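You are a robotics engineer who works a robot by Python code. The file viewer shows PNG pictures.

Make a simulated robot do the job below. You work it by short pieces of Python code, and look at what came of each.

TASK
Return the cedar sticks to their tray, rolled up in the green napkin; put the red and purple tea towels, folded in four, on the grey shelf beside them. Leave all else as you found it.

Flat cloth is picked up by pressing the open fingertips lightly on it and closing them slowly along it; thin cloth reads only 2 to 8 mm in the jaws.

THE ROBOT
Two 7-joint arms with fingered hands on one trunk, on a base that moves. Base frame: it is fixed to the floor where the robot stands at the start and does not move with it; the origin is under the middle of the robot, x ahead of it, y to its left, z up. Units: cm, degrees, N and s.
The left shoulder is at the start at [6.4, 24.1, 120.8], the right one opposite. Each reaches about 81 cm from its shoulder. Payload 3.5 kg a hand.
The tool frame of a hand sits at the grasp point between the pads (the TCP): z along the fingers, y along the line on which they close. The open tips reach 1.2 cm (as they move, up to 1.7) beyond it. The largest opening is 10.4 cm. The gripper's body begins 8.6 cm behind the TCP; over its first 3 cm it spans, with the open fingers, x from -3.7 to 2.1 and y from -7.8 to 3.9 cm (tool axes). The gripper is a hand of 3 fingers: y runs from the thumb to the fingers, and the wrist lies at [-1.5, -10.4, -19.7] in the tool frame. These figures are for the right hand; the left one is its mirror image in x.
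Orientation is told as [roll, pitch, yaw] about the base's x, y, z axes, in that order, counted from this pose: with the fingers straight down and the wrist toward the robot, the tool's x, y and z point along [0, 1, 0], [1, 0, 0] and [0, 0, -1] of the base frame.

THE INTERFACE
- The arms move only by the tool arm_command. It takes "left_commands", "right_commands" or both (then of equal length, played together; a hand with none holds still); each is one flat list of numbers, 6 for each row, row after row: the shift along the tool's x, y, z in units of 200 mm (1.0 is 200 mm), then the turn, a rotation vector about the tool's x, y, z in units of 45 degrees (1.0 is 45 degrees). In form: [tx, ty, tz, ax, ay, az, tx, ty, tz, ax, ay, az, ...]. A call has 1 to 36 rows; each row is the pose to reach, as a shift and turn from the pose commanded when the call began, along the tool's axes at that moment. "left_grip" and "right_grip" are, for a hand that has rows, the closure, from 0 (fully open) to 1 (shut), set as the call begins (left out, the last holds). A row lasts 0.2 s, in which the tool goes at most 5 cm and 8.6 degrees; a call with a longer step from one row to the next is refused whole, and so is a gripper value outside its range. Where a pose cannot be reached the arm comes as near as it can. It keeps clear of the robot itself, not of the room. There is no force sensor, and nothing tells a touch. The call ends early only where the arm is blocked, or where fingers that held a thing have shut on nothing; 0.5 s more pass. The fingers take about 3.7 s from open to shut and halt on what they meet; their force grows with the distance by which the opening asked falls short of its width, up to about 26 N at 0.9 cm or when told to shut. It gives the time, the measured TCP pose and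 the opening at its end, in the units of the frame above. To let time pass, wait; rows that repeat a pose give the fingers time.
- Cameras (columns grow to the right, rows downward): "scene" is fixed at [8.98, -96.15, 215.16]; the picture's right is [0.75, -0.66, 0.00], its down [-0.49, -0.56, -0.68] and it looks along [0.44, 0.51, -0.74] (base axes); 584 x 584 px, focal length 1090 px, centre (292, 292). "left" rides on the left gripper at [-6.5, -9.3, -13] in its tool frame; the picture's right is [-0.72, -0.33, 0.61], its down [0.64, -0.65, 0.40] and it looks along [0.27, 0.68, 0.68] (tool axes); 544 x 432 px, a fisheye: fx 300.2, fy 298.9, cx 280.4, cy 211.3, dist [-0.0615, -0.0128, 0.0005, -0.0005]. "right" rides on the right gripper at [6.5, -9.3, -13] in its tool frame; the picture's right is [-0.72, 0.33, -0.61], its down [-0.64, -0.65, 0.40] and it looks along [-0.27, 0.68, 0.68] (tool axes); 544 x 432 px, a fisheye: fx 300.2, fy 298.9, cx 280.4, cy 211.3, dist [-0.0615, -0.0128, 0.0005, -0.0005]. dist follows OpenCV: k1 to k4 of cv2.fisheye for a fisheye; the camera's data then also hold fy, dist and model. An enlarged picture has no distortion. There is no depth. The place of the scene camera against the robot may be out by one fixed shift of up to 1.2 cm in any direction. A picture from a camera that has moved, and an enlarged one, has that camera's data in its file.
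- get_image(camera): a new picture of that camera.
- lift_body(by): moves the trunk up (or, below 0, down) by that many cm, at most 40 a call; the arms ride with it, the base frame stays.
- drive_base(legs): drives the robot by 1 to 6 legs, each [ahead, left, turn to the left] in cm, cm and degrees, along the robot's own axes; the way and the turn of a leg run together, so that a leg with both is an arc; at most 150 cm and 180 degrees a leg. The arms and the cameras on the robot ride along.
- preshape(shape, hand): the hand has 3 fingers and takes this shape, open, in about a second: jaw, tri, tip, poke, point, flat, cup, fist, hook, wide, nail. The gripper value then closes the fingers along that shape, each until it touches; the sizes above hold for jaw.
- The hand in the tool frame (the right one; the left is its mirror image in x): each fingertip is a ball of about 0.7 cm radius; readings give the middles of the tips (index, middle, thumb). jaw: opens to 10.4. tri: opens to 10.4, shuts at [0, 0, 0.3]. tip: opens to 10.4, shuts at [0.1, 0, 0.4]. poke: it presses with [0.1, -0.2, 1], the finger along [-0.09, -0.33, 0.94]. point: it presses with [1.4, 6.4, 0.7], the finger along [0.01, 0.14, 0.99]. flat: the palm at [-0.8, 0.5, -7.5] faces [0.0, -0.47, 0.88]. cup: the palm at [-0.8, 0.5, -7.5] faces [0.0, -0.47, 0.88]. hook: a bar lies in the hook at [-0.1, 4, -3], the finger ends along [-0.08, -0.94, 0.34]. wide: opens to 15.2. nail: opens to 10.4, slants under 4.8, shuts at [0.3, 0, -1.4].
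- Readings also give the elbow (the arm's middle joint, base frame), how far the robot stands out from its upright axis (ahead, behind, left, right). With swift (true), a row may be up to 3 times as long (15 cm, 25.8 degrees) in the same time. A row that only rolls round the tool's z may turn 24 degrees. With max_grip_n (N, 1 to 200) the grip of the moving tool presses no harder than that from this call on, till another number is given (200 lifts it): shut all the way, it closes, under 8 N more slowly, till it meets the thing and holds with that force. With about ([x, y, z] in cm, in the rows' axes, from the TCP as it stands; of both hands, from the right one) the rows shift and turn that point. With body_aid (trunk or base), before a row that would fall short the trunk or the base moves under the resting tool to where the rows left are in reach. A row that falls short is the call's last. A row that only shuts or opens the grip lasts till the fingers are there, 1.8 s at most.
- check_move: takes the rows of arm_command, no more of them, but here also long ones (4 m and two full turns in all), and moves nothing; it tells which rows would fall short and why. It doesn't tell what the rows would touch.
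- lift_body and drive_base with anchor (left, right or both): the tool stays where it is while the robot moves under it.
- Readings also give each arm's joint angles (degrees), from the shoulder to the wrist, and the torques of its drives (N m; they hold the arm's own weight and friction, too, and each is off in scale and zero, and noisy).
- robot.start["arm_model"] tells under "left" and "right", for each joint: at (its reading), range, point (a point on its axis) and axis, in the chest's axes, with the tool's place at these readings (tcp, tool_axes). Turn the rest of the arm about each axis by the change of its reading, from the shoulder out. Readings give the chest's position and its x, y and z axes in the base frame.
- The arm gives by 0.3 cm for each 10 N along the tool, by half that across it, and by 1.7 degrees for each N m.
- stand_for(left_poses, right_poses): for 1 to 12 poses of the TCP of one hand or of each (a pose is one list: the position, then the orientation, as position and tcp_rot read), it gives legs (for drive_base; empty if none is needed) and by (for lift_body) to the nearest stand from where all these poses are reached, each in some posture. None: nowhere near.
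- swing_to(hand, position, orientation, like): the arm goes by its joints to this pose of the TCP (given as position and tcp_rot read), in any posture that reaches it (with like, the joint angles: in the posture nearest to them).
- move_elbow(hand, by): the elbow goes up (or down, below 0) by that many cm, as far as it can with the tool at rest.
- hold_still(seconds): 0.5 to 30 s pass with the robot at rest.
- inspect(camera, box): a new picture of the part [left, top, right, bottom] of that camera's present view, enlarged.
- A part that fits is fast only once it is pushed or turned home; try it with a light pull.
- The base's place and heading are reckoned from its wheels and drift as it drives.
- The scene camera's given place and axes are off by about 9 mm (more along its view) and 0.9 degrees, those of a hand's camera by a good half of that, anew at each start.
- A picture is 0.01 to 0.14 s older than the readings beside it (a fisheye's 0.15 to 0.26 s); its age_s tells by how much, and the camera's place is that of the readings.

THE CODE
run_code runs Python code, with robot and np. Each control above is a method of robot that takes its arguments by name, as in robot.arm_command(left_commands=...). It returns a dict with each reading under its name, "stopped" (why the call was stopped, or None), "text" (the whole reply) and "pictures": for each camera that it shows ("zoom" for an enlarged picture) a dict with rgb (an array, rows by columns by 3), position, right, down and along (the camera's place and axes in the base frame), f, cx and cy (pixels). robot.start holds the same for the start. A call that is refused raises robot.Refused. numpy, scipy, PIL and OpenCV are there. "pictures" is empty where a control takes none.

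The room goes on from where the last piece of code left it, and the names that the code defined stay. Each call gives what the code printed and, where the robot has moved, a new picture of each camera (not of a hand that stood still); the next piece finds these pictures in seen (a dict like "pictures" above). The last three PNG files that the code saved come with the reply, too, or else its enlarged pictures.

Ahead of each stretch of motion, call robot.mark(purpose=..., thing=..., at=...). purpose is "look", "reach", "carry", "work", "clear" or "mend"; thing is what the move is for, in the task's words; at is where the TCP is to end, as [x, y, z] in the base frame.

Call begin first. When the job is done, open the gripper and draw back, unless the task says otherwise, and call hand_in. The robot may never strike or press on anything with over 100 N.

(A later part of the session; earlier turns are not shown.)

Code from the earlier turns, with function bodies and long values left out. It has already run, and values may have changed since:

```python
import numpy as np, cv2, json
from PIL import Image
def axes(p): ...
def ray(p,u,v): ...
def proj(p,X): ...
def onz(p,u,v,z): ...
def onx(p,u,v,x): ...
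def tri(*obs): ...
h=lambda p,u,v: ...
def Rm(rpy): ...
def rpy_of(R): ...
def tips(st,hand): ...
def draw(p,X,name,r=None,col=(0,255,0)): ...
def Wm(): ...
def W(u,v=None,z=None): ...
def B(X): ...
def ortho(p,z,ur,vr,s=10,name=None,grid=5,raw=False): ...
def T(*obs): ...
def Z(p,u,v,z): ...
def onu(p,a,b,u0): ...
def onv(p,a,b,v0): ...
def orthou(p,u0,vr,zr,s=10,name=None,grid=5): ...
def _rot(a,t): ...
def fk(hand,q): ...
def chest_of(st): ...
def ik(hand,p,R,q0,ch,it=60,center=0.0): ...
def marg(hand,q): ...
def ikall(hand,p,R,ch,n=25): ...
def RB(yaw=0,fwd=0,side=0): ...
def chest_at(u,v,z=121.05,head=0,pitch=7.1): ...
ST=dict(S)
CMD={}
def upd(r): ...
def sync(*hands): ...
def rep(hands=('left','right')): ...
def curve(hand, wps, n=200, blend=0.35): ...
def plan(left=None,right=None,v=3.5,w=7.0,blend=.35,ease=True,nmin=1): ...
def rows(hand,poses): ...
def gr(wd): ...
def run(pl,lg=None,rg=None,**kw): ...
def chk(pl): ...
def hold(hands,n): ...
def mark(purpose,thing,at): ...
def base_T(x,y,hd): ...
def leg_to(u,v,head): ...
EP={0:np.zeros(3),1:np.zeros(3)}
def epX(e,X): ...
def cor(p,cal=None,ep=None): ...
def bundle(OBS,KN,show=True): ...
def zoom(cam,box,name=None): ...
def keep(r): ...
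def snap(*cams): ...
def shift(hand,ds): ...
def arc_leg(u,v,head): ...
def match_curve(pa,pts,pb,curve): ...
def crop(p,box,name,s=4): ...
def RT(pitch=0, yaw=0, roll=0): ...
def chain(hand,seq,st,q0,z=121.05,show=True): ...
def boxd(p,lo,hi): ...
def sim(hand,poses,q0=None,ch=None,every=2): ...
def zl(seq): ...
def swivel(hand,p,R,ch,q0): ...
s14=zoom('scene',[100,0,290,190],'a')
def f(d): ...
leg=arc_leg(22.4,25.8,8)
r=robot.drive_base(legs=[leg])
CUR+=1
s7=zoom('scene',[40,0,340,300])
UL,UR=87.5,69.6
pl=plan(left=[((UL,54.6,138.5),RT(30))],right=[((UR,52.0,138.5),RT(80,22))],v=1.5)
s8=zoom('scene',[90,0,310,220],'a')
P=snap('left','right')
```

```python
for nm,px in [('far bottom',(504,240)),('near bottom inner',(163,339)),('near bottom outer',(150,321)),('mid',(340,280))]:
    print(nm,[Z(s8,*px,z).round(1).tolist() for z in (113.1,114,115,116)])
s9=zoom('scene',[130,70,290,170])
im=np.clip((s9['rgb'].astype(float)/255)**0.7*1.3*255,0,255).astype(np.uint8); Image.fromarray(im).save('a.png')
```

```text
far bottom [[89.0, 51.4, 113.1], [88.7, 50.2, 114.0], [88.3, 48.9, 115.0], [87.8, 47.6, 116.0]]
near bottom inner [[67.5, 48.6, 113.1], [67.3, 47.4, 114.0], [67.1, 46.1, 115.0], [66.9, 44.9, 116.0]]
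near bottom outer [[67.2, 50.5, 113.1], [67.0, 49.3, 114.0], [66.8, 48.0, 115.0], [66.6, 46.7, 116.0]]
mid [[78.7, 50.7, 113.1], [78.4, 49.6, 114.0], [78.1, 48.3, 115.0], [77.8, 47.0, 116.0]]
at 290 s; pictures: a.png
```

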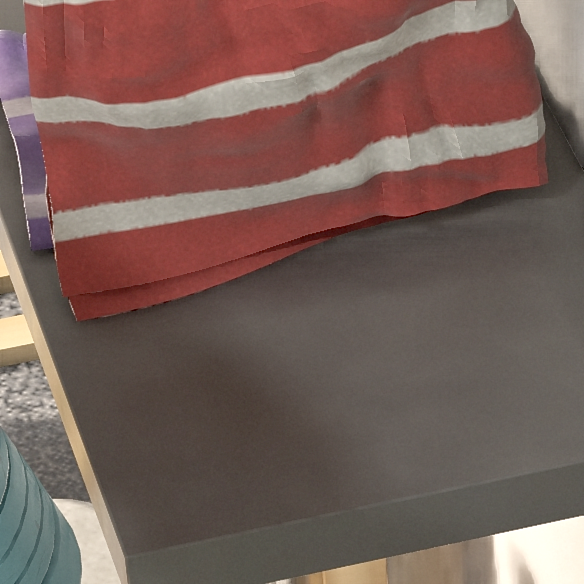

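```python
seq=[(52.8,55.3,139.9,80,22),(50.2,52.4,138.7,80,21),(47,48.6,136.9,79,20),(43.5,44.3,134,78,19),(39.5,39.7,130.3,75,19),(35,35,126.5,71,21)]
pl=plan(left=[((UL,vl,z),RT(30)) for vr,vl,z,p,y in seq],right=[((UR,vr,z),RT(p,y)) for vr,vl,z,p,y in seq],v=1.5,blend=.25)
print([B(p).round(1).tolist() for p,_ in pl['right']])
chk(pl); mark('work','red tea towel',(UR,35,126.5))
run(pl); rep()
s10=zoom('scene',[110,20,340,250],'a')
r10=zoom('right',[0,232,260,432],'b')
P=snap('left','right')
Image.fromarray(P['left']['rgb']).resize((1088,864),Image.LANCZOS).save('c.png')
```

```text
[[69.6, 52.4, 139.1], [69.6, 52.0, 139.5], [69.6, 50.8, 139.0], [69.6, 49.6, 138.4], [69.6, 48.5, 137.8], [69.6, 47.4, 137.1], [69.6, 46.4, 136.4], [69.6, 45.4, 135.6], [69.6, 44.4, 134.8], [69.6, 43.4, 133.9], [69.6, 42.5, 133.0], [69.6, 41.5, 132.1], [69.6, 40.5, 131.2], [69.6, 39.5, 130.3], [69.6, 38.4, 129.4], [69.6, 37.4, 128.5], [69.6, 36.3, 127.6], [69.6, 35.4, 126.9], [69.6, 35.0, 126.5]]
every row is in reach
left fingertips at the last pose, as now bent (base frame): [[94.3, -4.4, 126.2], [95.0, -2.9, 126.3], [93.4, -3.2, 125.6]]
right fingertips at the last pose, as now bent (base frame): [[78.2, 4.3, 126.5], [78.2, 2.6, 126.3], [77.8, 3.7, 125.2]]
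t 294.7 stopped None base [29.8, 14.36, -15.9]
left B [ 87.49  35.01 126.46] err [-0.01  0.01 -0.04] rerr [ 0.1  0.1 -0.1] w 0.03 q [124.  12. -97.  76.  56. -61.  68.] elb [ 51.  57. 134.]
   tips [[87.87, 34.31, 126.17], [87.92, 36.06, 126.31], [86.55, 34.98, 125.64]] tq [11.95, 1.69, 6.4, -2.29, -1.22, 0.39, 0.16]
right B [ 69.66  35.05 126.52] err [0.06 0.05 0.02] rerr [-0.4 -0.2  0.1] w 0.0 q [ 110.   17.  -96.  130.   -9. -101.   96.] elb [ 61.   0. 127.]
   tips [[69.75, 35.6, 126.58], [70.5, 34.27, 126.31], [69.73, 35.01, 125.3]] tq [12.6, 0.08, 5.6, -0.81, -1.12, 0.34, 0.19]
at 295 s; pictures: scene, right, left, a.png, b.png, c.png
```

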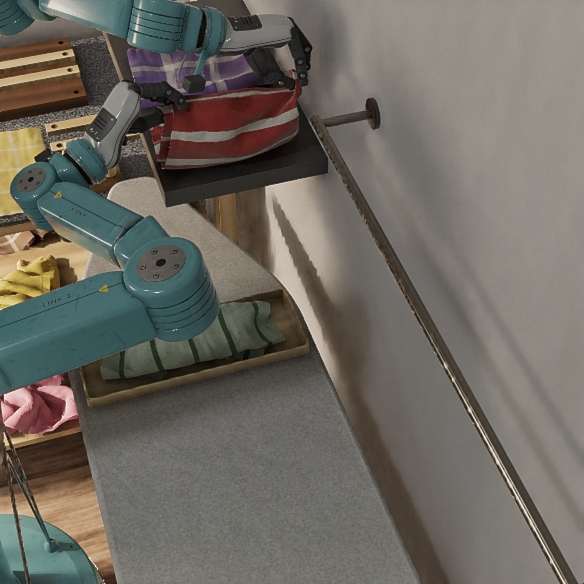

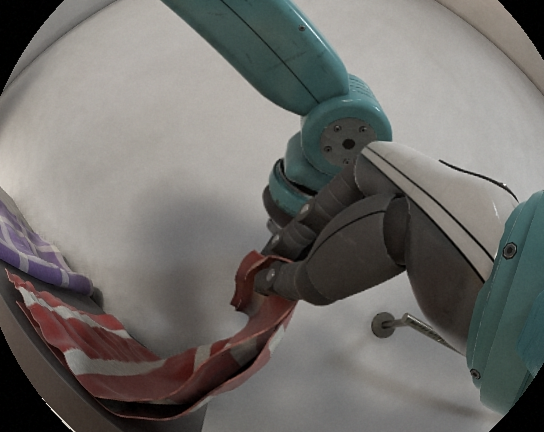

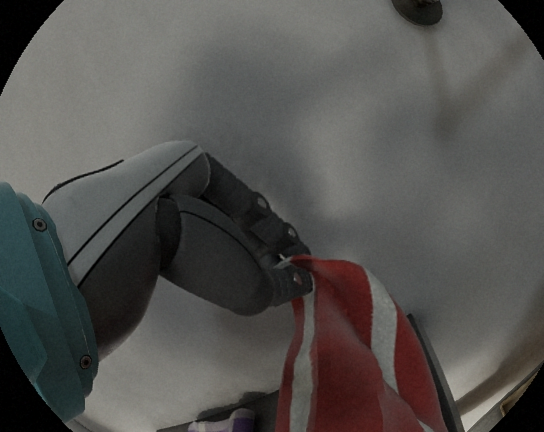

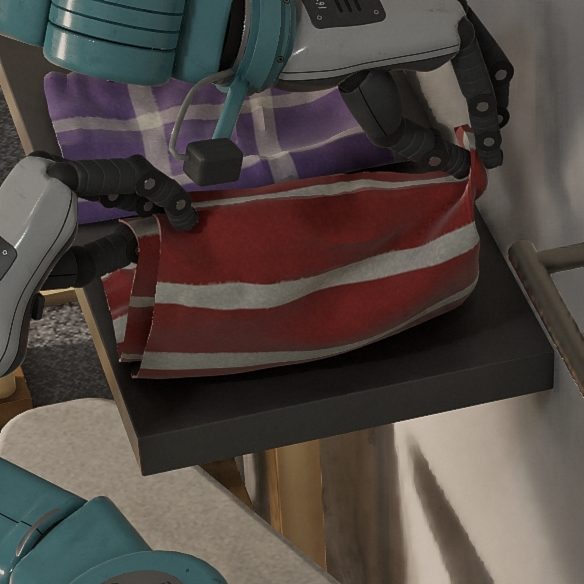

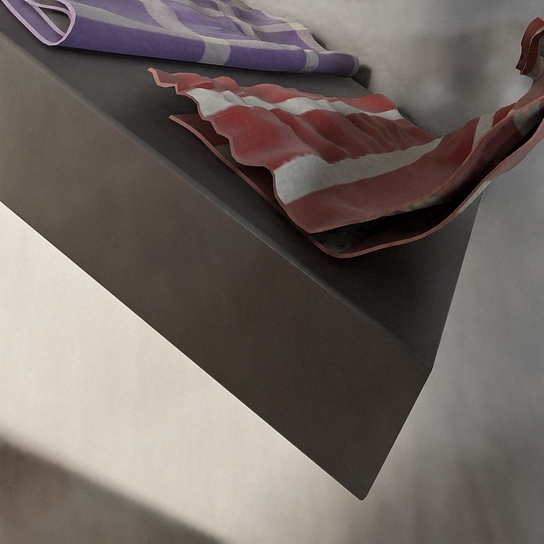

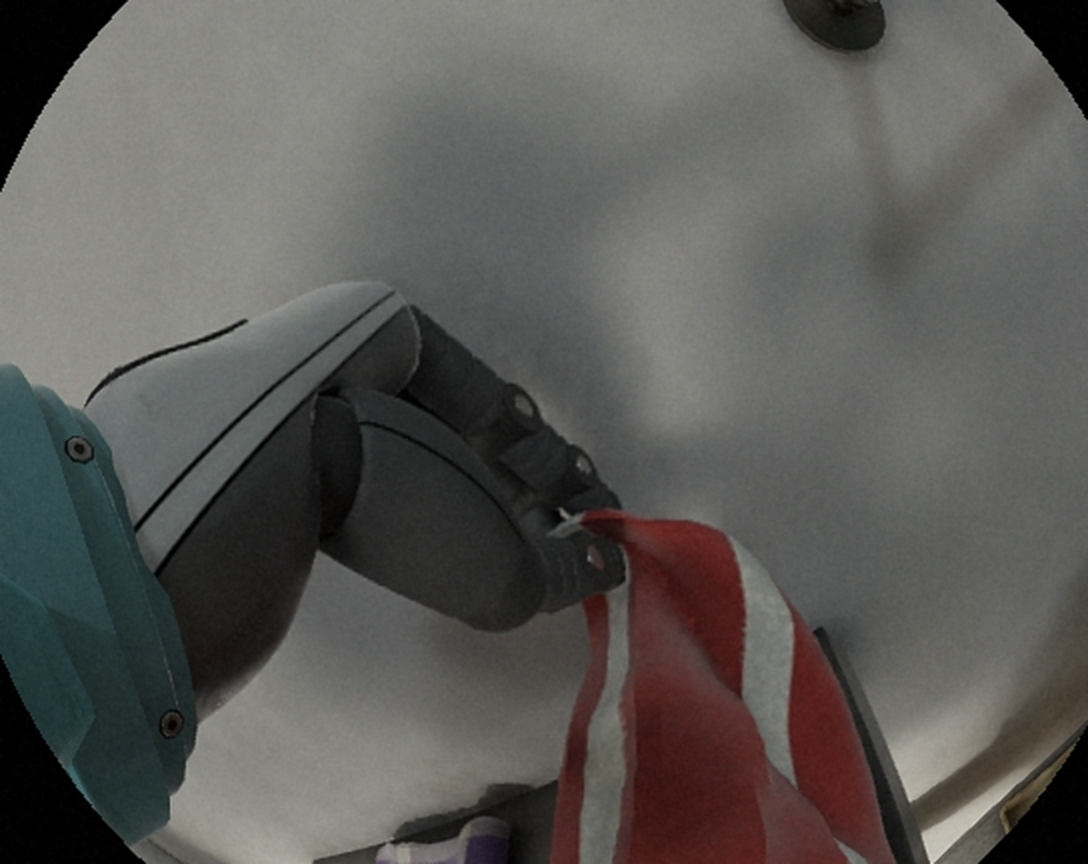

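```python
print(B(cor(r10)['position']))
for nm,px in [('inner corner',(151,68)),('outer corner',(170,117)),('touch',(335,255)),('far',(382,95)),('mid',(270,84)),('purple fold near',(55,44)),('purple fold far',(355,70))]:
    print(nm,[Z(r10,*px,z).round(1).tolist() for z in (113.2,113.6,114.2)],onu(r10,*px,67.4).round(1),onu(r10,*px,89).round(1))
print('shelf front top edge',Z(r10,432,368,113),Z(r10,200,185,113),Z(r10,0,33,113))
print('scene near inner corner',Z(s10,100,282,113.6),Z(s10,100,282,114.2))
```

```text
[ 52.44  35.6  121.48]
inner corner [[70.3, 51.9, 113.2], [69.5, 51.1, 113.6], [68.2, 49.9, 114.2]] [ 67.4  49.2 114.6] [ 89.   68.9 104.6]
outer corner [[68.4, 47.7, 113.2], [67.6, 47.1, 113.6], [66.5, 46.2, 114.2]] [ 67.4  46.9 113.7] [ 89.   63.2 102.5]
touch [[67.8, 38.0, 113.2], [67.0, 37.9, 113.6], [65.9, 37.7, 114.2]] [ 67.4  37.9 113.4] [ 89.   41.3 101.8]
far [[93.2, 49.4, 113.2], [91.2, 48.7, 113.6], [88.3, 47.7, 114.2]] [ 67.4  40.7 118.4] [ 89.   48.  114.1]
mid [[76.8, 50.9, 113.2], [75.7, 50.1, 113.6], [73.9, 49.0, 114.2]] [ 67.4  45.  116.4] [ 89.   58.5 109.1]
purple fold near [[67.8, 53.4, 113.2], [67.1, 52.5, 113.6], [66.0, 51.2, 114.2]] [ 67.4  52.9 113.4] [ 89.   77.8 101.8]
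purple fold far [[96.1, 55.7, 113.2], [94.0, 54.8, 113.6], [90.8, 53.3, 114.2]] [ 67.4  42.5 118.6] [ 89.   52.4 114.5]
shelf front top edge [ 66.76  32.75 113.  ] [ 66.97  43.64 113.  ] [ 66.97  54.23 113.  ]
scene near inner corner [ 66.92  47.23 113.6 ] [ 66.8   46.47 114.2 ]
at 295 s; pictures: none, as the robot has not moved
```

```python
seqC=[(38.6,125.8,69,21),(42.3,123.0,67,20),(45.4,119.3,64,19),(47.0,116.6,62,18)]
plC=plan(left=[((UL,v+0.1,z-0.4),RT(30)) for v,z,p,y in seqC],right=[((UR,v,z),RT(p,y)) for v,z,p,y in seqC],v=2.0)
chk(plC)
mark('work','red tea towel',(UR,47.0,116.6))
run(plC); rep()
s12=zoom('scene',[110,20,340,250],'a')
P=snap('left','right')
Image.fromarray(P['right']['rgb']).resize((1088,864),Image.LANCZOS).save('b.png')
Image.fromarray(P['left']['rgb']).resize((1088,864),Image.LANCZOS).save('c.png')
```

```text
every row is in reach
left fingertips at the last pose, as now bent (base frame): [[99.2, 6.7, 115.9], [99.9, 8.2, 116.0], [98.3, 7.8, 115.3]]
right fingertips at the last pose, as now bent (base frame): [[83.1, 15.2, 116.5], [83.0, 13.6, 116.4], [82.5, 14.6, 115.3]]
t 297.4 stopped None base [29.8, 14.36, -15.9]
left B [ 87.47  47.14 116.11] err [-0.03  0.04 -0.09] rerr [ 0.1  0.  -0.1] w 0.03 q [ 115.   33. -102.   91.   43.  -51.   74.] elb [ 48.  68. 129.]
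   tips [[87.84, 46.43, 115.82], [87.9, 48.19, 115.96], [86.51, 47.26, 115.25]] tq [12.25, -0.76, 7.58, -1.14, -1.12, 0.24, 0.17]
right B [ 69.72  47.06 116.56] err [ 0.12  0.06 -0.04] rerr [-0.1 -0.  -0.1] w 0.0 q [  91.   -7.  -94.  103.  -15. -100.   90.] elb [ 59.  13. 118.]
   tips [[69.85, 47.6, 116.57], [70.48, 46.22, 116.27], [69.6, 46.94, 115.35]] tq [12.91, -2.46, 5.74, 1.05, -1.1, 0.29, 0.24]
at 297 s; pictures: scene, right, left, a.png, b.png, c.png
```

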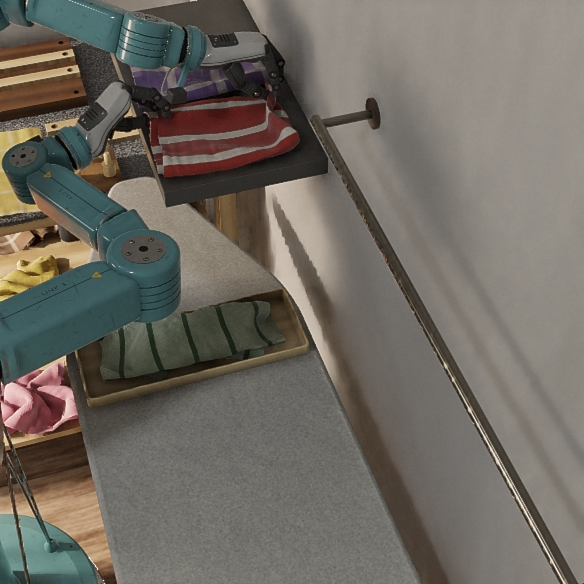

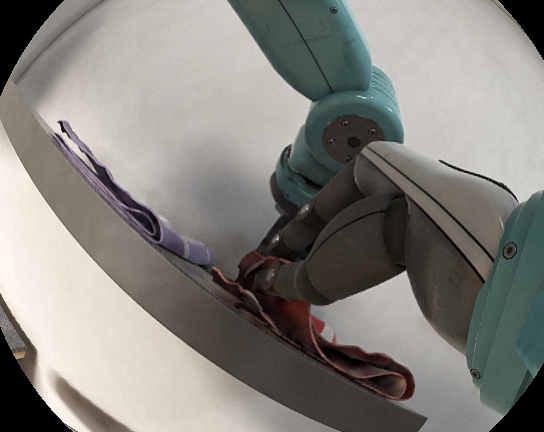

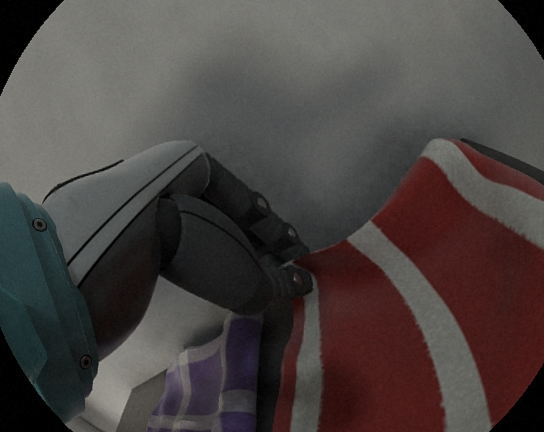

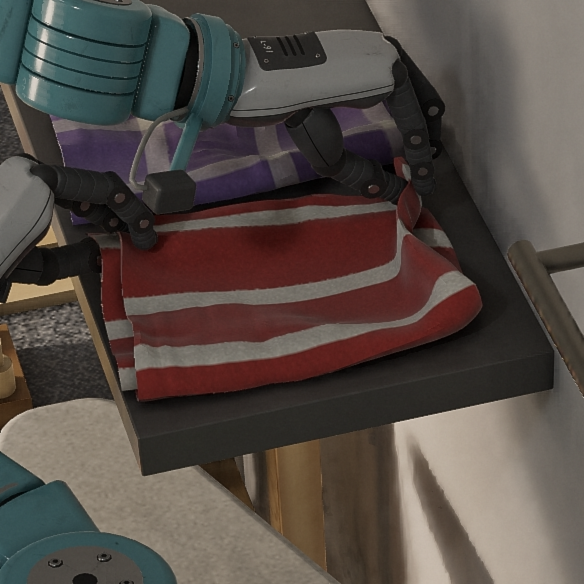

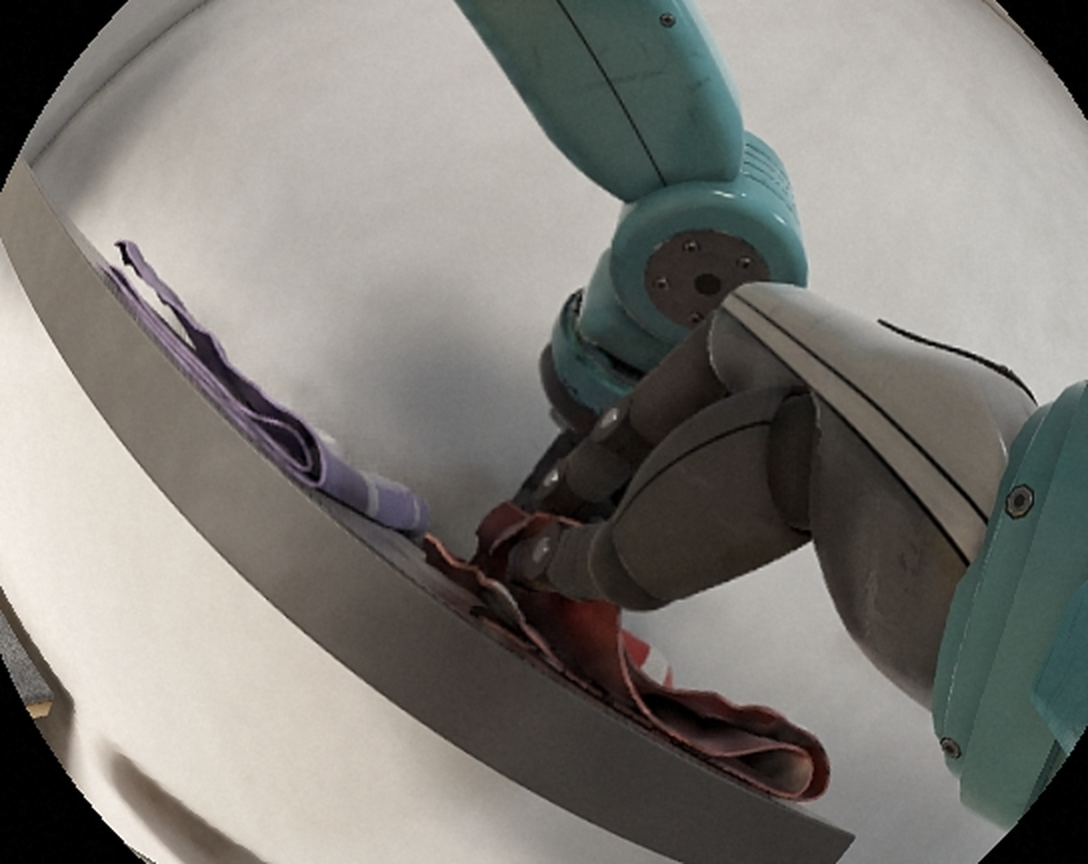

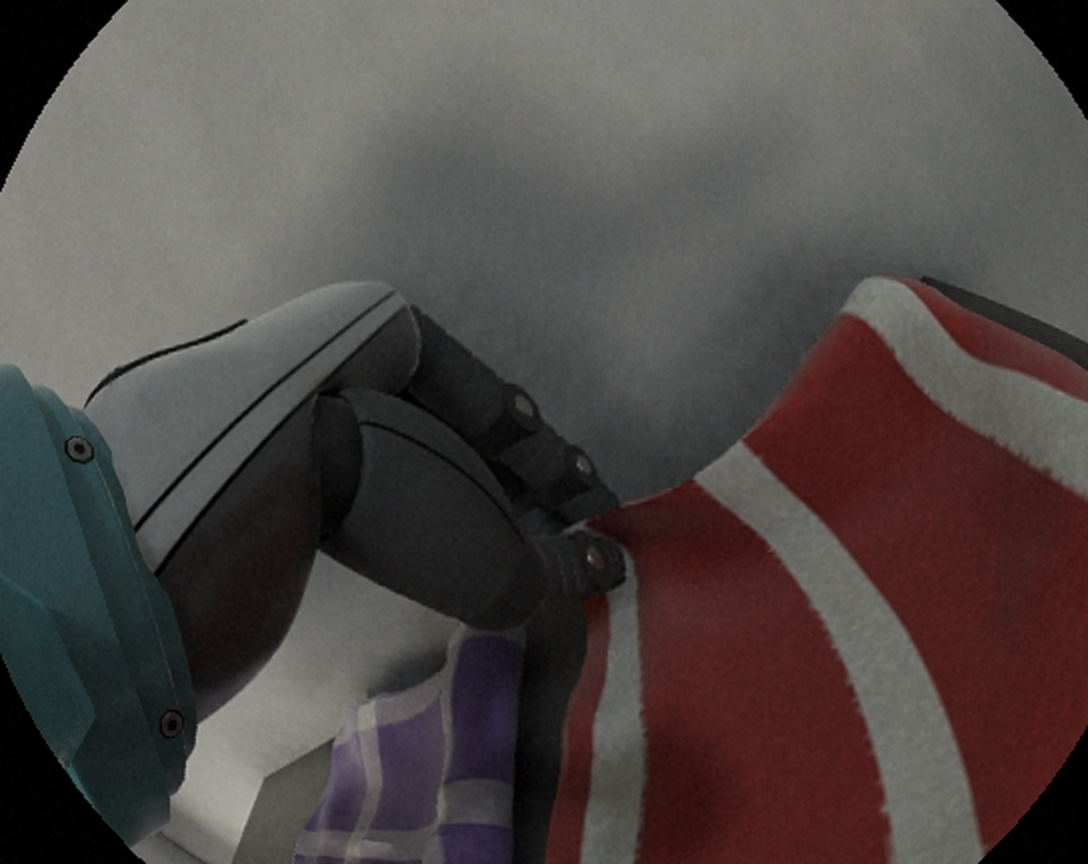

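```python
Lp=P['left']; Rp=P['right']
print('bottom inner corner',onu(Rp,213,268,68.2),'outer',onu(Rp,236,305,67.8))
for px in [(293,310),(284,350),(279,390),(275,430)]: print('L',[Z(Lp,*px,z).round(1).tolist() for z in (114.5,115.5,116.5)])
for px in [(160,218),(270,197),(340,194)]: print('S',[Z(s12,*px,z).round(1).tolist() for z in (114.5,115.5,116.5)])
print('fold near',Z(s12,137,401,113.9),'mid',Z(s12,330,372,114),'far',Z(s12,480,315,115))
EP[CUR]=np.r_[W(-0.8,0.7,0)[:2],0.]
print('bulge',T((Lp,432,141),(s12,458,273)))
EP[CUR]=np.zeros(3)
r13=zoom('right',[290,280,450,432],'a')
```

```text
bottom inner corner [ 68.2   49.9  114.12] outer [ 67.8   47.72 113.26]
L [[85.7, 48.4, 114.5], [84.2, 47.5, 115.5], [82.6, 46.6, 116.5]]
L [[82.9, 49.1, 114.5], [81.7, 48.1, 115.5], [80.4, 47.1, 116.5]]
L [[80.3, 49.3, 114.5], [79.4, 48.3, 115.5], [78.5, 47.3, 116.5]]
L [[78.0, 49.5, 114.5], [77.3, 48.5, 115.5], [76.7, 47.4, 116.5]]
S [[71.6, 51.0, 114.5], [71.4, 49.7, 115.5], [71.1, 48.4, 116.5]]
S [[78.5, 50.9, 114.5], [78.2, 49.6, 115.5], [77.9, 48.3, 116.5]]
S [[82.7, 49.9, 114.5], [82.3, 48.6, 115.5], [82.0, 47.2, 116.5]]
fold near [ 66.38  35.6  113.9 ] mid [ 77.47  34.46 114.  ] far [ 86.88  35.46 115.  ]
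bulge (array([ 86.01,  37.12, 116.74]), array([0.25, 0.25]))
at 297 s; pictures: a.png
```

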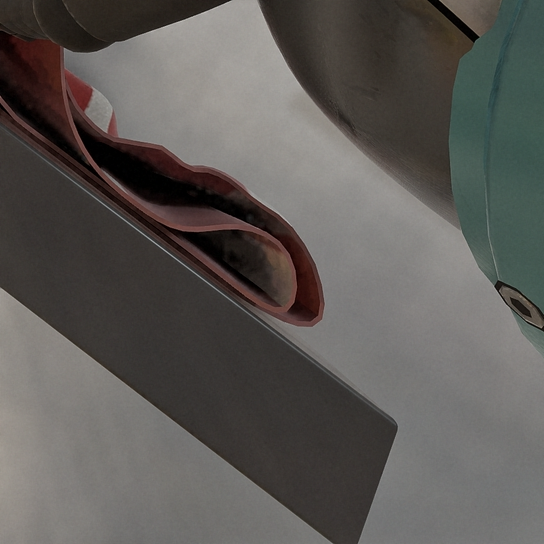

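```python
mark('work','red tea towel',(UR,47.8,116.5))
pl={'left':shift('left',[(0,0.3,-0.15),(0,0.7,-0.35),(0,1.0,-0.5)]),'right':shift('right',[(0,0.25,-0.05),(0,0.6,-0.1),(0,0.8,-0.1)])}
run(pl)
mark('clear','red tea towel',(63.2,45.6,118.3))
pr=shift('right',[(0,0,0.0),(0,0,0.05),(0,0,0.15),(0,0,0.25)])
c0=CMD['right']; CMD['right']=pr[-1]
pr+=plan(right=[((66.7,47.2,116.8),RT(62,18)),((63.2,45.6,118.3),RT(63,19))],v=1.5)['right']; CMD['right']=c0
pl={'right':pr}; chk(pl)
run(pl,rg=2.4); rep()
s13=zoom('scene',[110,20,340,250],'a')
r13=zoom('right',[150,230,400,432],'b')
```

```text
every row is in reach
right fingertips at the last pose, as now bent (base frame): [[76.7, 16.5, 118.2], [76.7, 14.9, 118.1], [76.1, 16.0, 117.0]]
t 301.6 stopped None base [29.8, 14.36, -15.9]
left B [ 87.52  48.16 115.68] err [ 0.02  0.06 -0.02] rerr [-0.   0.  -0.1] w 0.03 q [ 114.   34. -102.   91.   42.  -50.   73.] elb [ 48.  68. 128.]
   tips [[87.89, 47.45, 115.39], [87.95, 49.21, 115.53], [86.69, 48.17, 114.85]] tq [12.28, -0.32, 7.71, -0.6, -0.91, 0.17, 0.17]
right B [ 63.25  45.67 118.29] err [ 0.05  0.07 -0.01] rerr [ 0.2 -0.3  0.2] w 2.43 q [  86.  -10.  -89.  114.  -22. -110.   79.] elb [ 58.  14. 115.]
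   tips [[64.19, 46.61, 119.79], [64.74, 44.93, 119.74], [62.67, 45.42, 116.36]] tq [12.49, -2.09, 5.62, 0.32, -0.87, 0.29, 0.17]
at 302 s; pictures: scene, right, left, a.png, b.png
```

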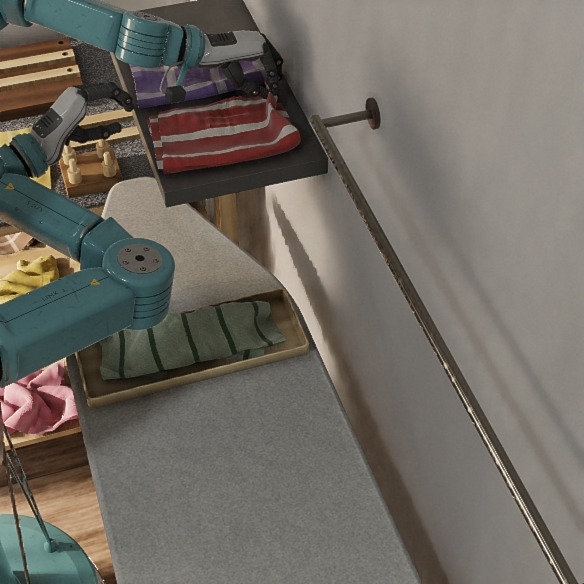

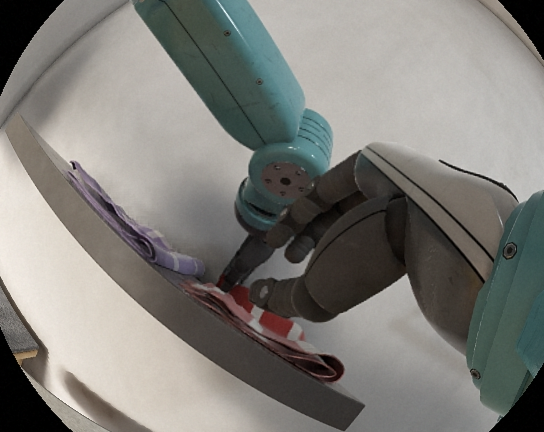

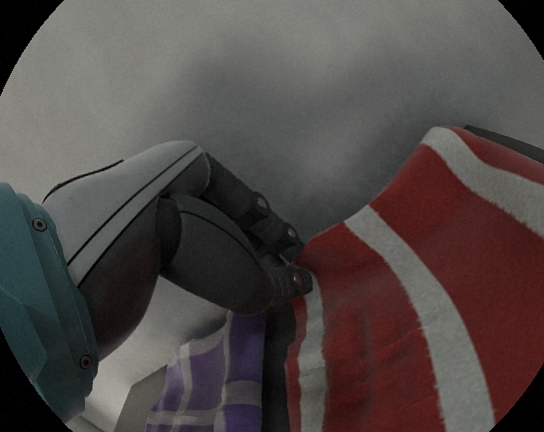

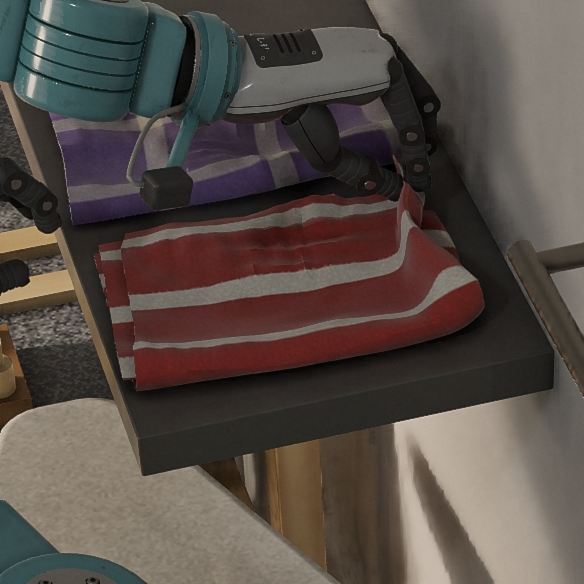

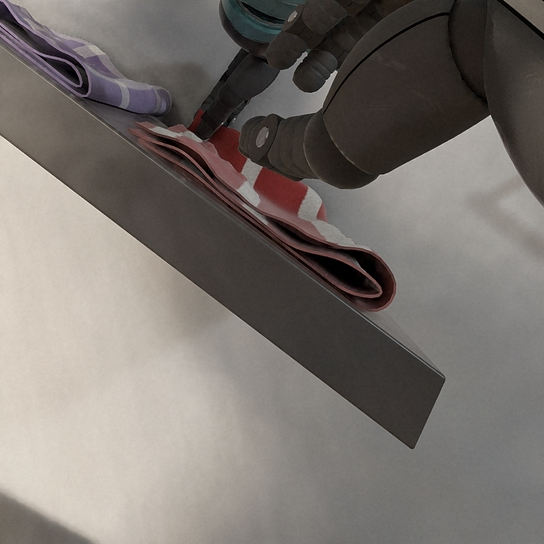

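```python
mark('clear','red tea towel',(87.5,48.1,121.5))
pleft=shift('left',[(0,0,0),(0.05,0,0.1),(0.15,0,0.3),(0.3,0,0.7),(0.4,0,1.5),(0.4,0,2.8),(0.2,0,4.5),(0,0,5.8)])
pl={'left':pleft}; chk(pl)
run(pl,lg=2.2); rep(['left'])
s14=zoom('scene',[110,20,340,250],'a')
r14=zoom('right',[150,230,400,432],'b')
l14=zoom('left',[290,130,544,432],'c')
```

```text
every row is in reach
left fingertips at the last pose, as now bent (base frame): [[99.6, 7.6, 121.2], [100.4, 9.1, 121.3], [98.7, 8.7, 120.6]]
t 304.3 stopped None base [29.8, 14.36, -15.9]
left B [ 87.53  48.2  121.5 ] err [ 0.03  0.1  -0.  ] rerr [-0.   0.  -0.1] w 2.21 q [ 121.   33. -101.   88.   53.  -51.   66.] elb [ 47.  67. 131.]
   tips [[89.26, 47.62, 122.01], [89.4, 49.31, 122.12], [85.95, 48.21, 120.26]] tq [12.07, -1.02, 7.48, -1.39, -0.93, 0.28, 0.14]
at 304 s; pictures: scene, left, a.png, b.png, c.png
```

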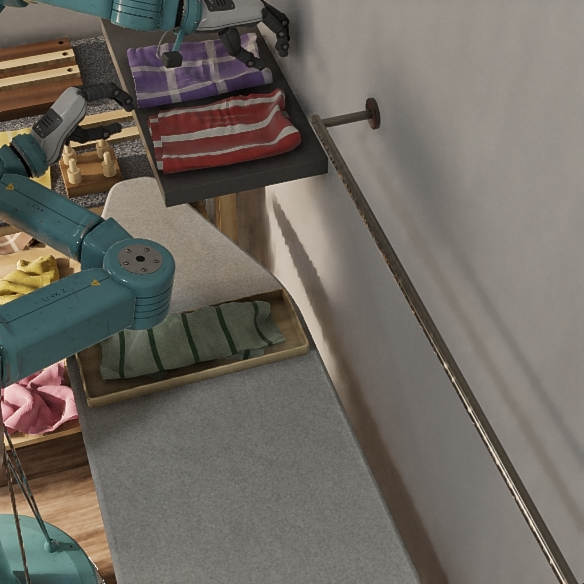

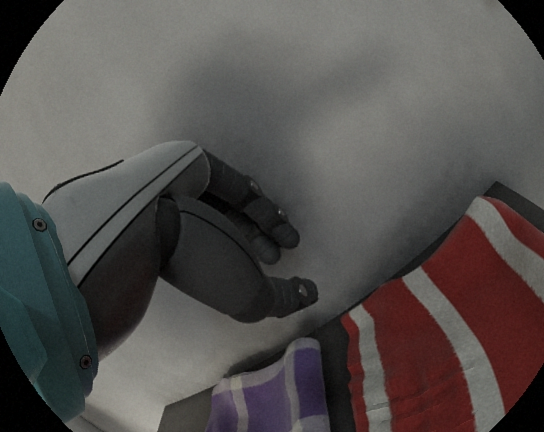

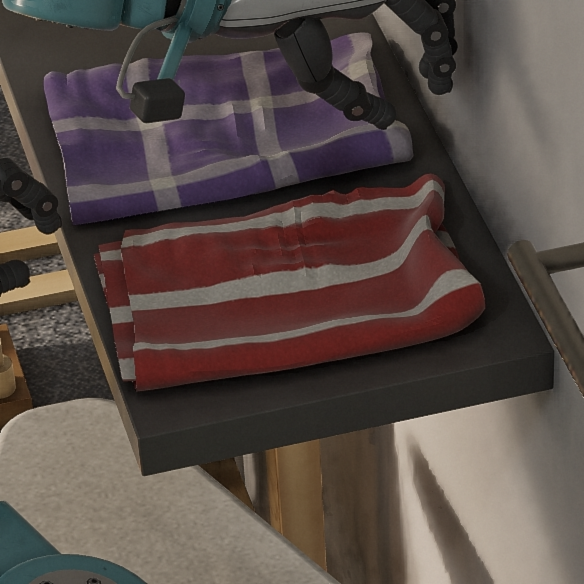

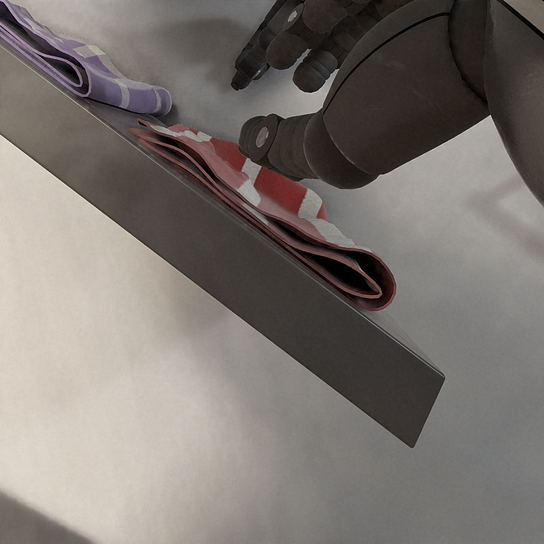

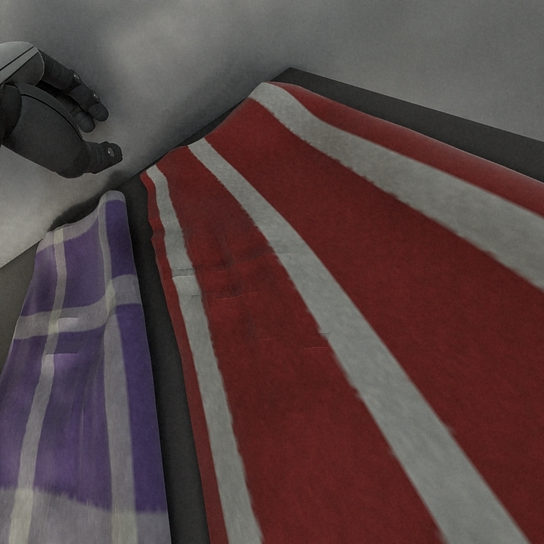

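```python
print(B(cor(r14)['position']))
for nm,px in [('ridge',(300,183)),('ridge2',(255,160)),('ridge3',(225,143)),('ridge end',(326,208)),('purple far fold',(160,88)),('purple ridge',(100,48))]:
    print(nm,[onu(r14,*px,u).round(1).tolist() for u in (85,87,89)])
for nm,px in [('red near fold top',(375,252)),('red near fold end',(396,290)),('purple near fold top',(85,62))]:
    print(nm,onu(r14,*px,68).round(1))
EP[CUR]=np.r_[W(-0.8,0.7,0)[:2],0.]
print('stripe3 far',T((l14,255,92),(s14,457,274)))
print('stripe2 far',T((l14,196,143),(s14,428,220)))
print('stripe1 far',T((l14,152,168),(s14,440,184)))
EP[CUR]=np.zeros(3)
ortho(s14,114.5,(62,94),(30,72),s=14,name='a')
```

```text
[ 45.46  46.6  115.69]
ridge [[85.0, 39.1, 116.3], [87.0, 38.7, 116.3], [89.0, 38.3, 116.3]]
ridge2 [[85.0, 43.3, 115.6], [87.0, 43.2, 115.6], [89.0, 43.0, 115.6]]
ridge3 [[85.0, 46.3, 115.3], [87.0, 46.2, 115.2], [89.0, 46.2, 115.2]]
ridge end [[85.0, 36.1, 115.9], [87.0, 35.5, 115.9], [89.0, 35.0, 115.9]]
purple far fold [[85.0, 53.6, 115.7], [87.0, 54.0, 115.7], [89.0, 54.3, 115.7]]
purple ridge [[85.0, 59.9, 115.4], [87.0, 60.6, 115.4], [89.0, 61.3, 115.4]]
red near fold top [ 68.   37.5 115.5]
red near fold end [ 68.   35.8 114.7]
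purple near fold top [ 68.   54.3 114.6]
stripe3 far (array([ 86.35,  37.97, 116.34]), array([0.08, 0.08]))
stripe2 far (array([ 86.31,  43.74, 115.86]), array([0.16, 0.16]))
stripe1 far (array([ 88.72,  48.87, 114.3 ]), array([0.2, 0.2]))
at 304 s; pictures: a.png
```

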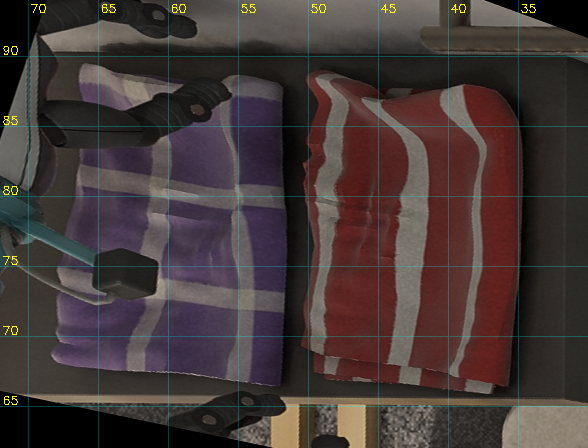

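```python
pl=plan(left=[((87.0,40.5,121.3),RT(30)),((86.9,37.8,119),RT(30)),((86.9,37.7,115.8),RT(30))],right=[((62.5,36,118.5),RT(70,21)),((62,30.5,118.5),RT(73,22)),((62,27,118.5),RT(75,22))],v=2.2)
chk(pl); print(len(pl['left']))
_=sim('right',pl['right']); _=sim('left',pl['left'],every=3)
for (a,_),(b,_) in zip(pl['left'],pl['right']): print(B(a).round(1),B(b).round(1))
```

```text
right hand would fall short: row 3, 4, 5, 6, 7, 8, 9, 10 (row 3: the arm would meet the robot's body; short by 1.8 cm and 1.0 degrees; the last pose is in reach with the trunk moved by 10.0 cm; with body_aid the robot looks for a place from which the rows are in reach)
left fingertips at the last pose, as now bent (base frame): [[96.1, -2.1, 116.3], [96.9, -0.6, 116.4], [93.3, -0.2, 114.5]]
right fingertips at the last pose, as now bent (base frame): [[68.5, 0.1, 120.2], [68.5, -1.6, 120.2], [67.4, -0.4, 116.5]]
10
[ 63.1  44.5 118.3] [  66.   -9.  -79.  117.  -40. -100.   60.] m 14 e 0.0 elb [ 55.  14. 106.] dE 22.8 dF 17.6 dTray 13.6 cam 20.1
[ 62.8  40.2 118.4] [ 45.  -7. -70. 127. -52. -84.  45.] m 16 e 0.0 elb [49. 11. 98.] dE 30.3 dF 22.3 dTray 8.3 cam 20.2
[ 62.5  36.  118.5] [ 37.  -1. -66. 136. -54. -76.  41.] m 8 e 0.0 elb [47.  8. 95.] dE 35.5 dF 24.5 dTray 10.7 cam 20.2
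[ 62.1  31.7 118.5] [ 31.   6. -62. 144. -53. -70.  40.] m 0 e 0.2 elb [45.  4. 94.] dE 40.1 dF 26.2 dTray 14.9 cam 20.5
[ 62.   27.8 118.5] [ 26.  14. -58. 144. -52. -64.  41.] m 0 e 5.2 elb [43. -1. 93.] dE 44.8 dF 25.7 dTray 19.7 cam 21.0
[ 62.   27.  118.5] [ 24.  15. -56. 144. -52. -62.  41.] m 0 e 6.3 elb [42. -2. 93.] dE 46.1 dF 25.7 dTray 20.9 cam 21.2
[ 87.4  47.2 121.5] [113.  33. -89.  88.  48. -58.  61.] m 56 e 0.0 elb [ 48.  67. 128.] dE 23.2 dF 19.1 dTray 50.4 cam 15.1
[ 87.1  42.2 121.3] [105.  25. -78.  88.  41. -67.  60.] m 48 e 0.0 elb [ 51.  64. 125.] dE 19.3 dF 16.9 dTray 46.1 cam 14.9
[ 86.9  38.4 119.5] [102.  20. -76.  87.  36. -71.  63.] m 43 e 0.0 elb [ 52.  62. 124.] dE 17.3 dF 14.9 dTray 43.3 cam 13.2
[ 86.9  37.7 115.8] [ 96.  20. -76.  89.  30. -71.  65.] m 43 e 0.0 elb [ 53.  62. 121.] dE 15.6 dF 12.1 dTray 41.3 cam 9.7
[ 87.4  47.2 121.5] [ 63.1  44.5 118.3]
[ 87.3  45.6 121.4] [ 63.   42.4 118.4]
[ 87.2  43.8 121.4] [ 62.8  40.2 118.4]
[ 87.1  42.2 121.3] [ 62.7  38.1 118.5]
[ 87.   40.7 121. ] [ 62.5  36.  118.5]
[ 87.   39.4 120.4] [ 62.3  33.8 118.5]
[ 86.9  38.4 119.5] [ 62.1  31.7 118.5]
[ 86.9  37.8 118.1] [ 62.   29.6 118.5]
[ 86.9  37.7 116.6] [ 62.   27.8 118.5]
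[ 86.9  37.7 115.8] [ 62.   27.  118.5]
at 304 s; pictures: scene
```

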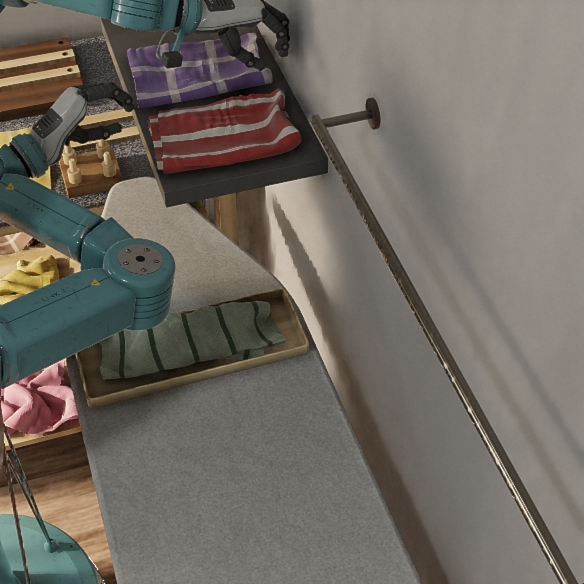

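```python
pl=plan(left=[((86.6,42,121.5),RT(20)),((86.6,37.9,119.3),RT(15)),((86.6,37.7,115.5),RT(15))],v=2.0)
chk(pl)
q=np.array(ST['left_joint angles'],float); ch=chest_of(ST)
pr,Rr=CMD['right']; K=[B(pr+Rr@np.array(k)) for k in [(0,4.8,-5),(0,3.9,-9),(0,2,-13),(0,2,0)]]
for p,R in pl['left']:
    q,e,Pp=ik('left',p,R,q,ch,40,.1); el,wr=B(Pp[4]),B(Pp[5])
    d=min(np.linalg.norm(el+(wr-el)*t-k) for t in np.linspace(0,1,20) for k in K)
    print(B(p).round(1),'wr',wr.round(0),'el',el.round(0),'d',round(d,1))
```

```text
every row is in reach
left fingertips at the last pose, as now bent (base frame): [[95.9, -2.1, 115.6], [96.7, -0.5, 115.6], [92.8, 0.0, 114.7]]
[ 87.4  47.2 121.5] wr [ 69.  49. 134.] el [ 56.  63. 131.] d 11.9
[ 87.1  45.3 121.5] wr [ 69.  47. 135.] el [ 57.  61. 130.] d 11.5
[ 86.8  43.5 121.5] wr [ 70.  45. 136.] el [ 58.  59. 130.] d 11.2
[ 86.6  41.7 121.2] wr [ 70.  43. 136.] el [ 59.  57. 131.] d 10.7
[ 86.6  40.  120.4] wr [ 71.  41. 136.] el [ 60.  56. 130.] d 9.8
[ 86.6  38.4 119.4] wr [ 71.  40. 136.] el [ 60.  54. 130.] d 8.9
[ 86.6  37.8 117.7] wr [ 71.  39. 134.] el [ 60.  54. 129.] d 7.8
[ 86.6  37.7 116.2] wr [ 71.  39. 133.] el [ 60.  54. 128.] d 7.0
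[ 86.6  37.7 115.5] wr [ 71.  39. 132.] el [ 61.  54. 127.] d 6.6
at 304 s; pictures: scene
```

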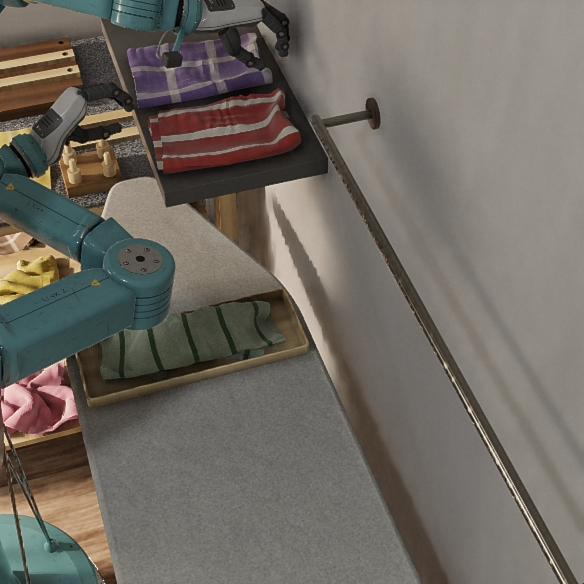

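```python
mark('work','red tea towel',(86.9,37.8,115.4))
pl=plan(left=[((86.7,42,121.5),RT(20)),((86.8,38,119.3),RT(15)),((86.9,37.8,115.4),RT(15))],v=1.8)
pl['left']+= [pl['left'][-1]]*3
run(pl,lg=0.3); rep(['left'])
sp=zoom('scene',[220,70,330,180],'b')
mark('clear','red tea towel',(82,44,128))
pl=plan(left=[((86.7,37.9,120.5),RT(16)),((82,44,128),RT(26))],v=2.2)
chk(pl); run(pl); rep(['left'])
s15=zoom('scene',[110,20,340,250],'a')
r15=zoom('right',[150,230,400,432],'c')
```

```text
t 307.0 stopped None base [29.8, 14.36, -15.9]
left B [ 86.92  37.87 115.35] err [ 0.02  0.07 -0.05] rerr [ 0.   0.1 -0.1] w 0.29 q [ 117.   15. -100.   75.   65.  -60.   62.] elb [ 52.  59. 131.]
   tips [[87.83, 37.22, 115.19], [87.93, 38.88, 115.19], [86.08, 37.85, 114.83]] tq [13.23, 1.48, 6.81, -1.14, -0.82, 0.3, 0.11]
every row is in reach
left fingertips at the last pose, as now bent (base frame): [[93.5, 5.9, 128.0], [94.2, 7.5, 128.0], [92.1, 7.2, 127.3]]
t 309.3 stopped None base [29.8, 14.36, -15.9]
left B [ 82.04  44.04 128.  ] err [ 0.04  0.04 -0.  ] rerr [ 0.1 -0.1 -0.1] w 0.29 q [130.  30. -97.  91.  65. -63.  63.] elb [ 46.  66. 136.]
   tips [[82.96, 43.39, 128.01], [83.06, 45.05, 128.03], [81.31, 44.01, 127.33]] tq [10.71, 0.07, 6.98, -1.32, -1.01, 0.45, 0.16]
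at 309 s; pictures: scene, left, b.png, a.png, c.png
```

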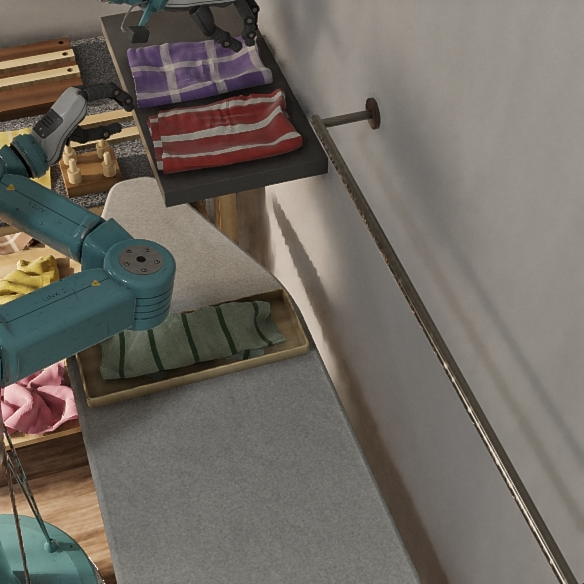

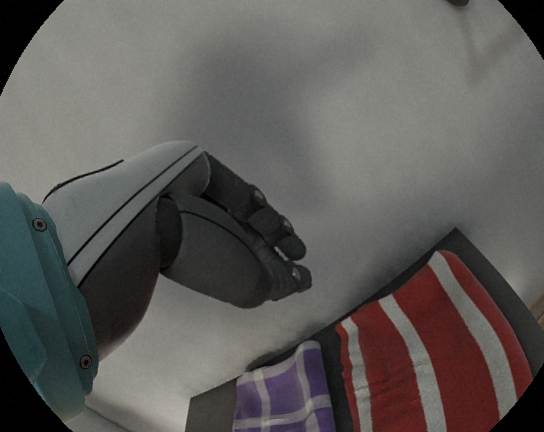

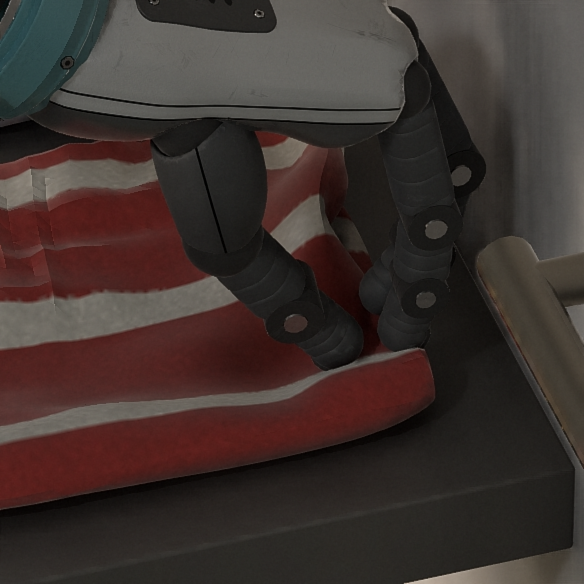

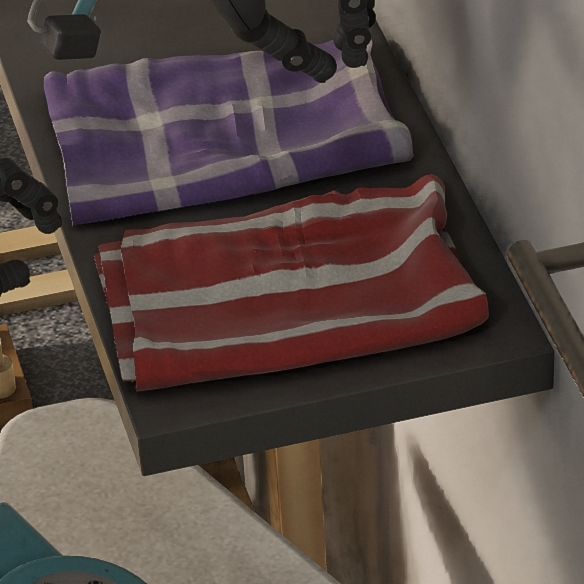

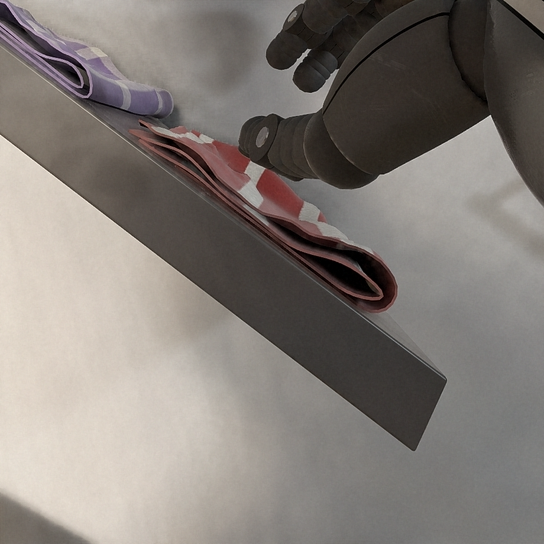

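```python
mark('clear','red tea towel',(54,43,132))
pl=plan(left=[((78,47,132),RT(30))],v=1.0,nmin=10)
pl['right']=[CMD['right']]*len(pl['left'])
chk(pl)
run(pl,lg=8,rg=8,max_grip_n=200); rep()
r=robot.drive_base(legs=[[-24,0,0]]); upd(r); sync(); CUR+=1; EP[CUR]=np.zeros(3)
rep()
P=snap()
Image.fromarray(P['scene']['rgb']).resize((1168,1168),Image.LANCZOS).save('a.png')
sA=zoom('scene',[110,10,340,240],'b')
sB=zoom('scene',[60,220,320,480],'c')
```

```text
every row is in reach
left fingertips at the last pose, as now bent (base frame): [[91.1, 10.3, 132.1], [91.8, 11.9, 132.1], [89.8, 11.5, 131.2]]
right fingertips at the last pose, as now bent (base frame): [[77.6, 16.5, 119.8], [77.4, 14.9, 119.8], [75.7, 16.1, 116.4]]
t 311.5 stopped None base [29.8, 14.36, -15.9]
left B [ 78.01  47.05 132.02] err [0.01 0.05 0.02] rerr [ 0.3 -0.3 -0.1] w 8.18 q [134.  39. -94. 100.  66. -66.  62.] elb [ 42.  69. 136.]
   tips [[82.3, 46.41, 133.92], [82.28, 48.18, 133.99], [74.0, 47.0, 129.36]] tq [10.03, -1.08, 6.77, -2.25, -0.91, 0.3, 0.11]
right B [ 63.26  45.66 118.27] err [ 0.06  0.06 -0.03] rerr [0.2 0.1 0. ] w 8.06 q [  86.   -9.  -89.  114.  -22. -110.   79.] elb [ 59.  14. 115.]
   tips [[65.43, 47.1, 122.12], [65.94, 45.35, 122.26], [61.41, 45.04, 113.89]] tq [12.17, -1.77, 5.77, 0.46, -0.88, 0.28, 0.13]
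t 313.6 stopped None base [7.36, 20.86, -16.4]
left B [ 54.8   43.84 132.05] err [0. 0. 0.] rerr [0. 0. 0.] w 8.18 q [135.  39. -94. 100.  65. -66.  62.] elb [ 19.  66. 136.]
   tips [[59.08, 43.21, 133.98], [59.05, 44.98, 134.06], [50.8, 43.79, 129.37]] tq [9.72, -1.64, 6.59, -1.66, -1.03, 0.33, 0.17]
right B [ 40.05  42.39 118.3 ] err [0. 0. 0.] rerr [0. 0. 0.] w 8.06 q [  86.   -9.  -89.  114.  -22. -110.   79.] elb [ 35.  11. 115.]
   tips [[42.21, 43.84, 122.16], [42.72, 42.09, 122.29], [38.21, 41.78, 113.91]] tq [11.83, -1.48, 5.5, 0.7, -0.9, 0.24, 0.14]
at 314 s; pictures: scene, right, left, a.png, b.png, c.png
```

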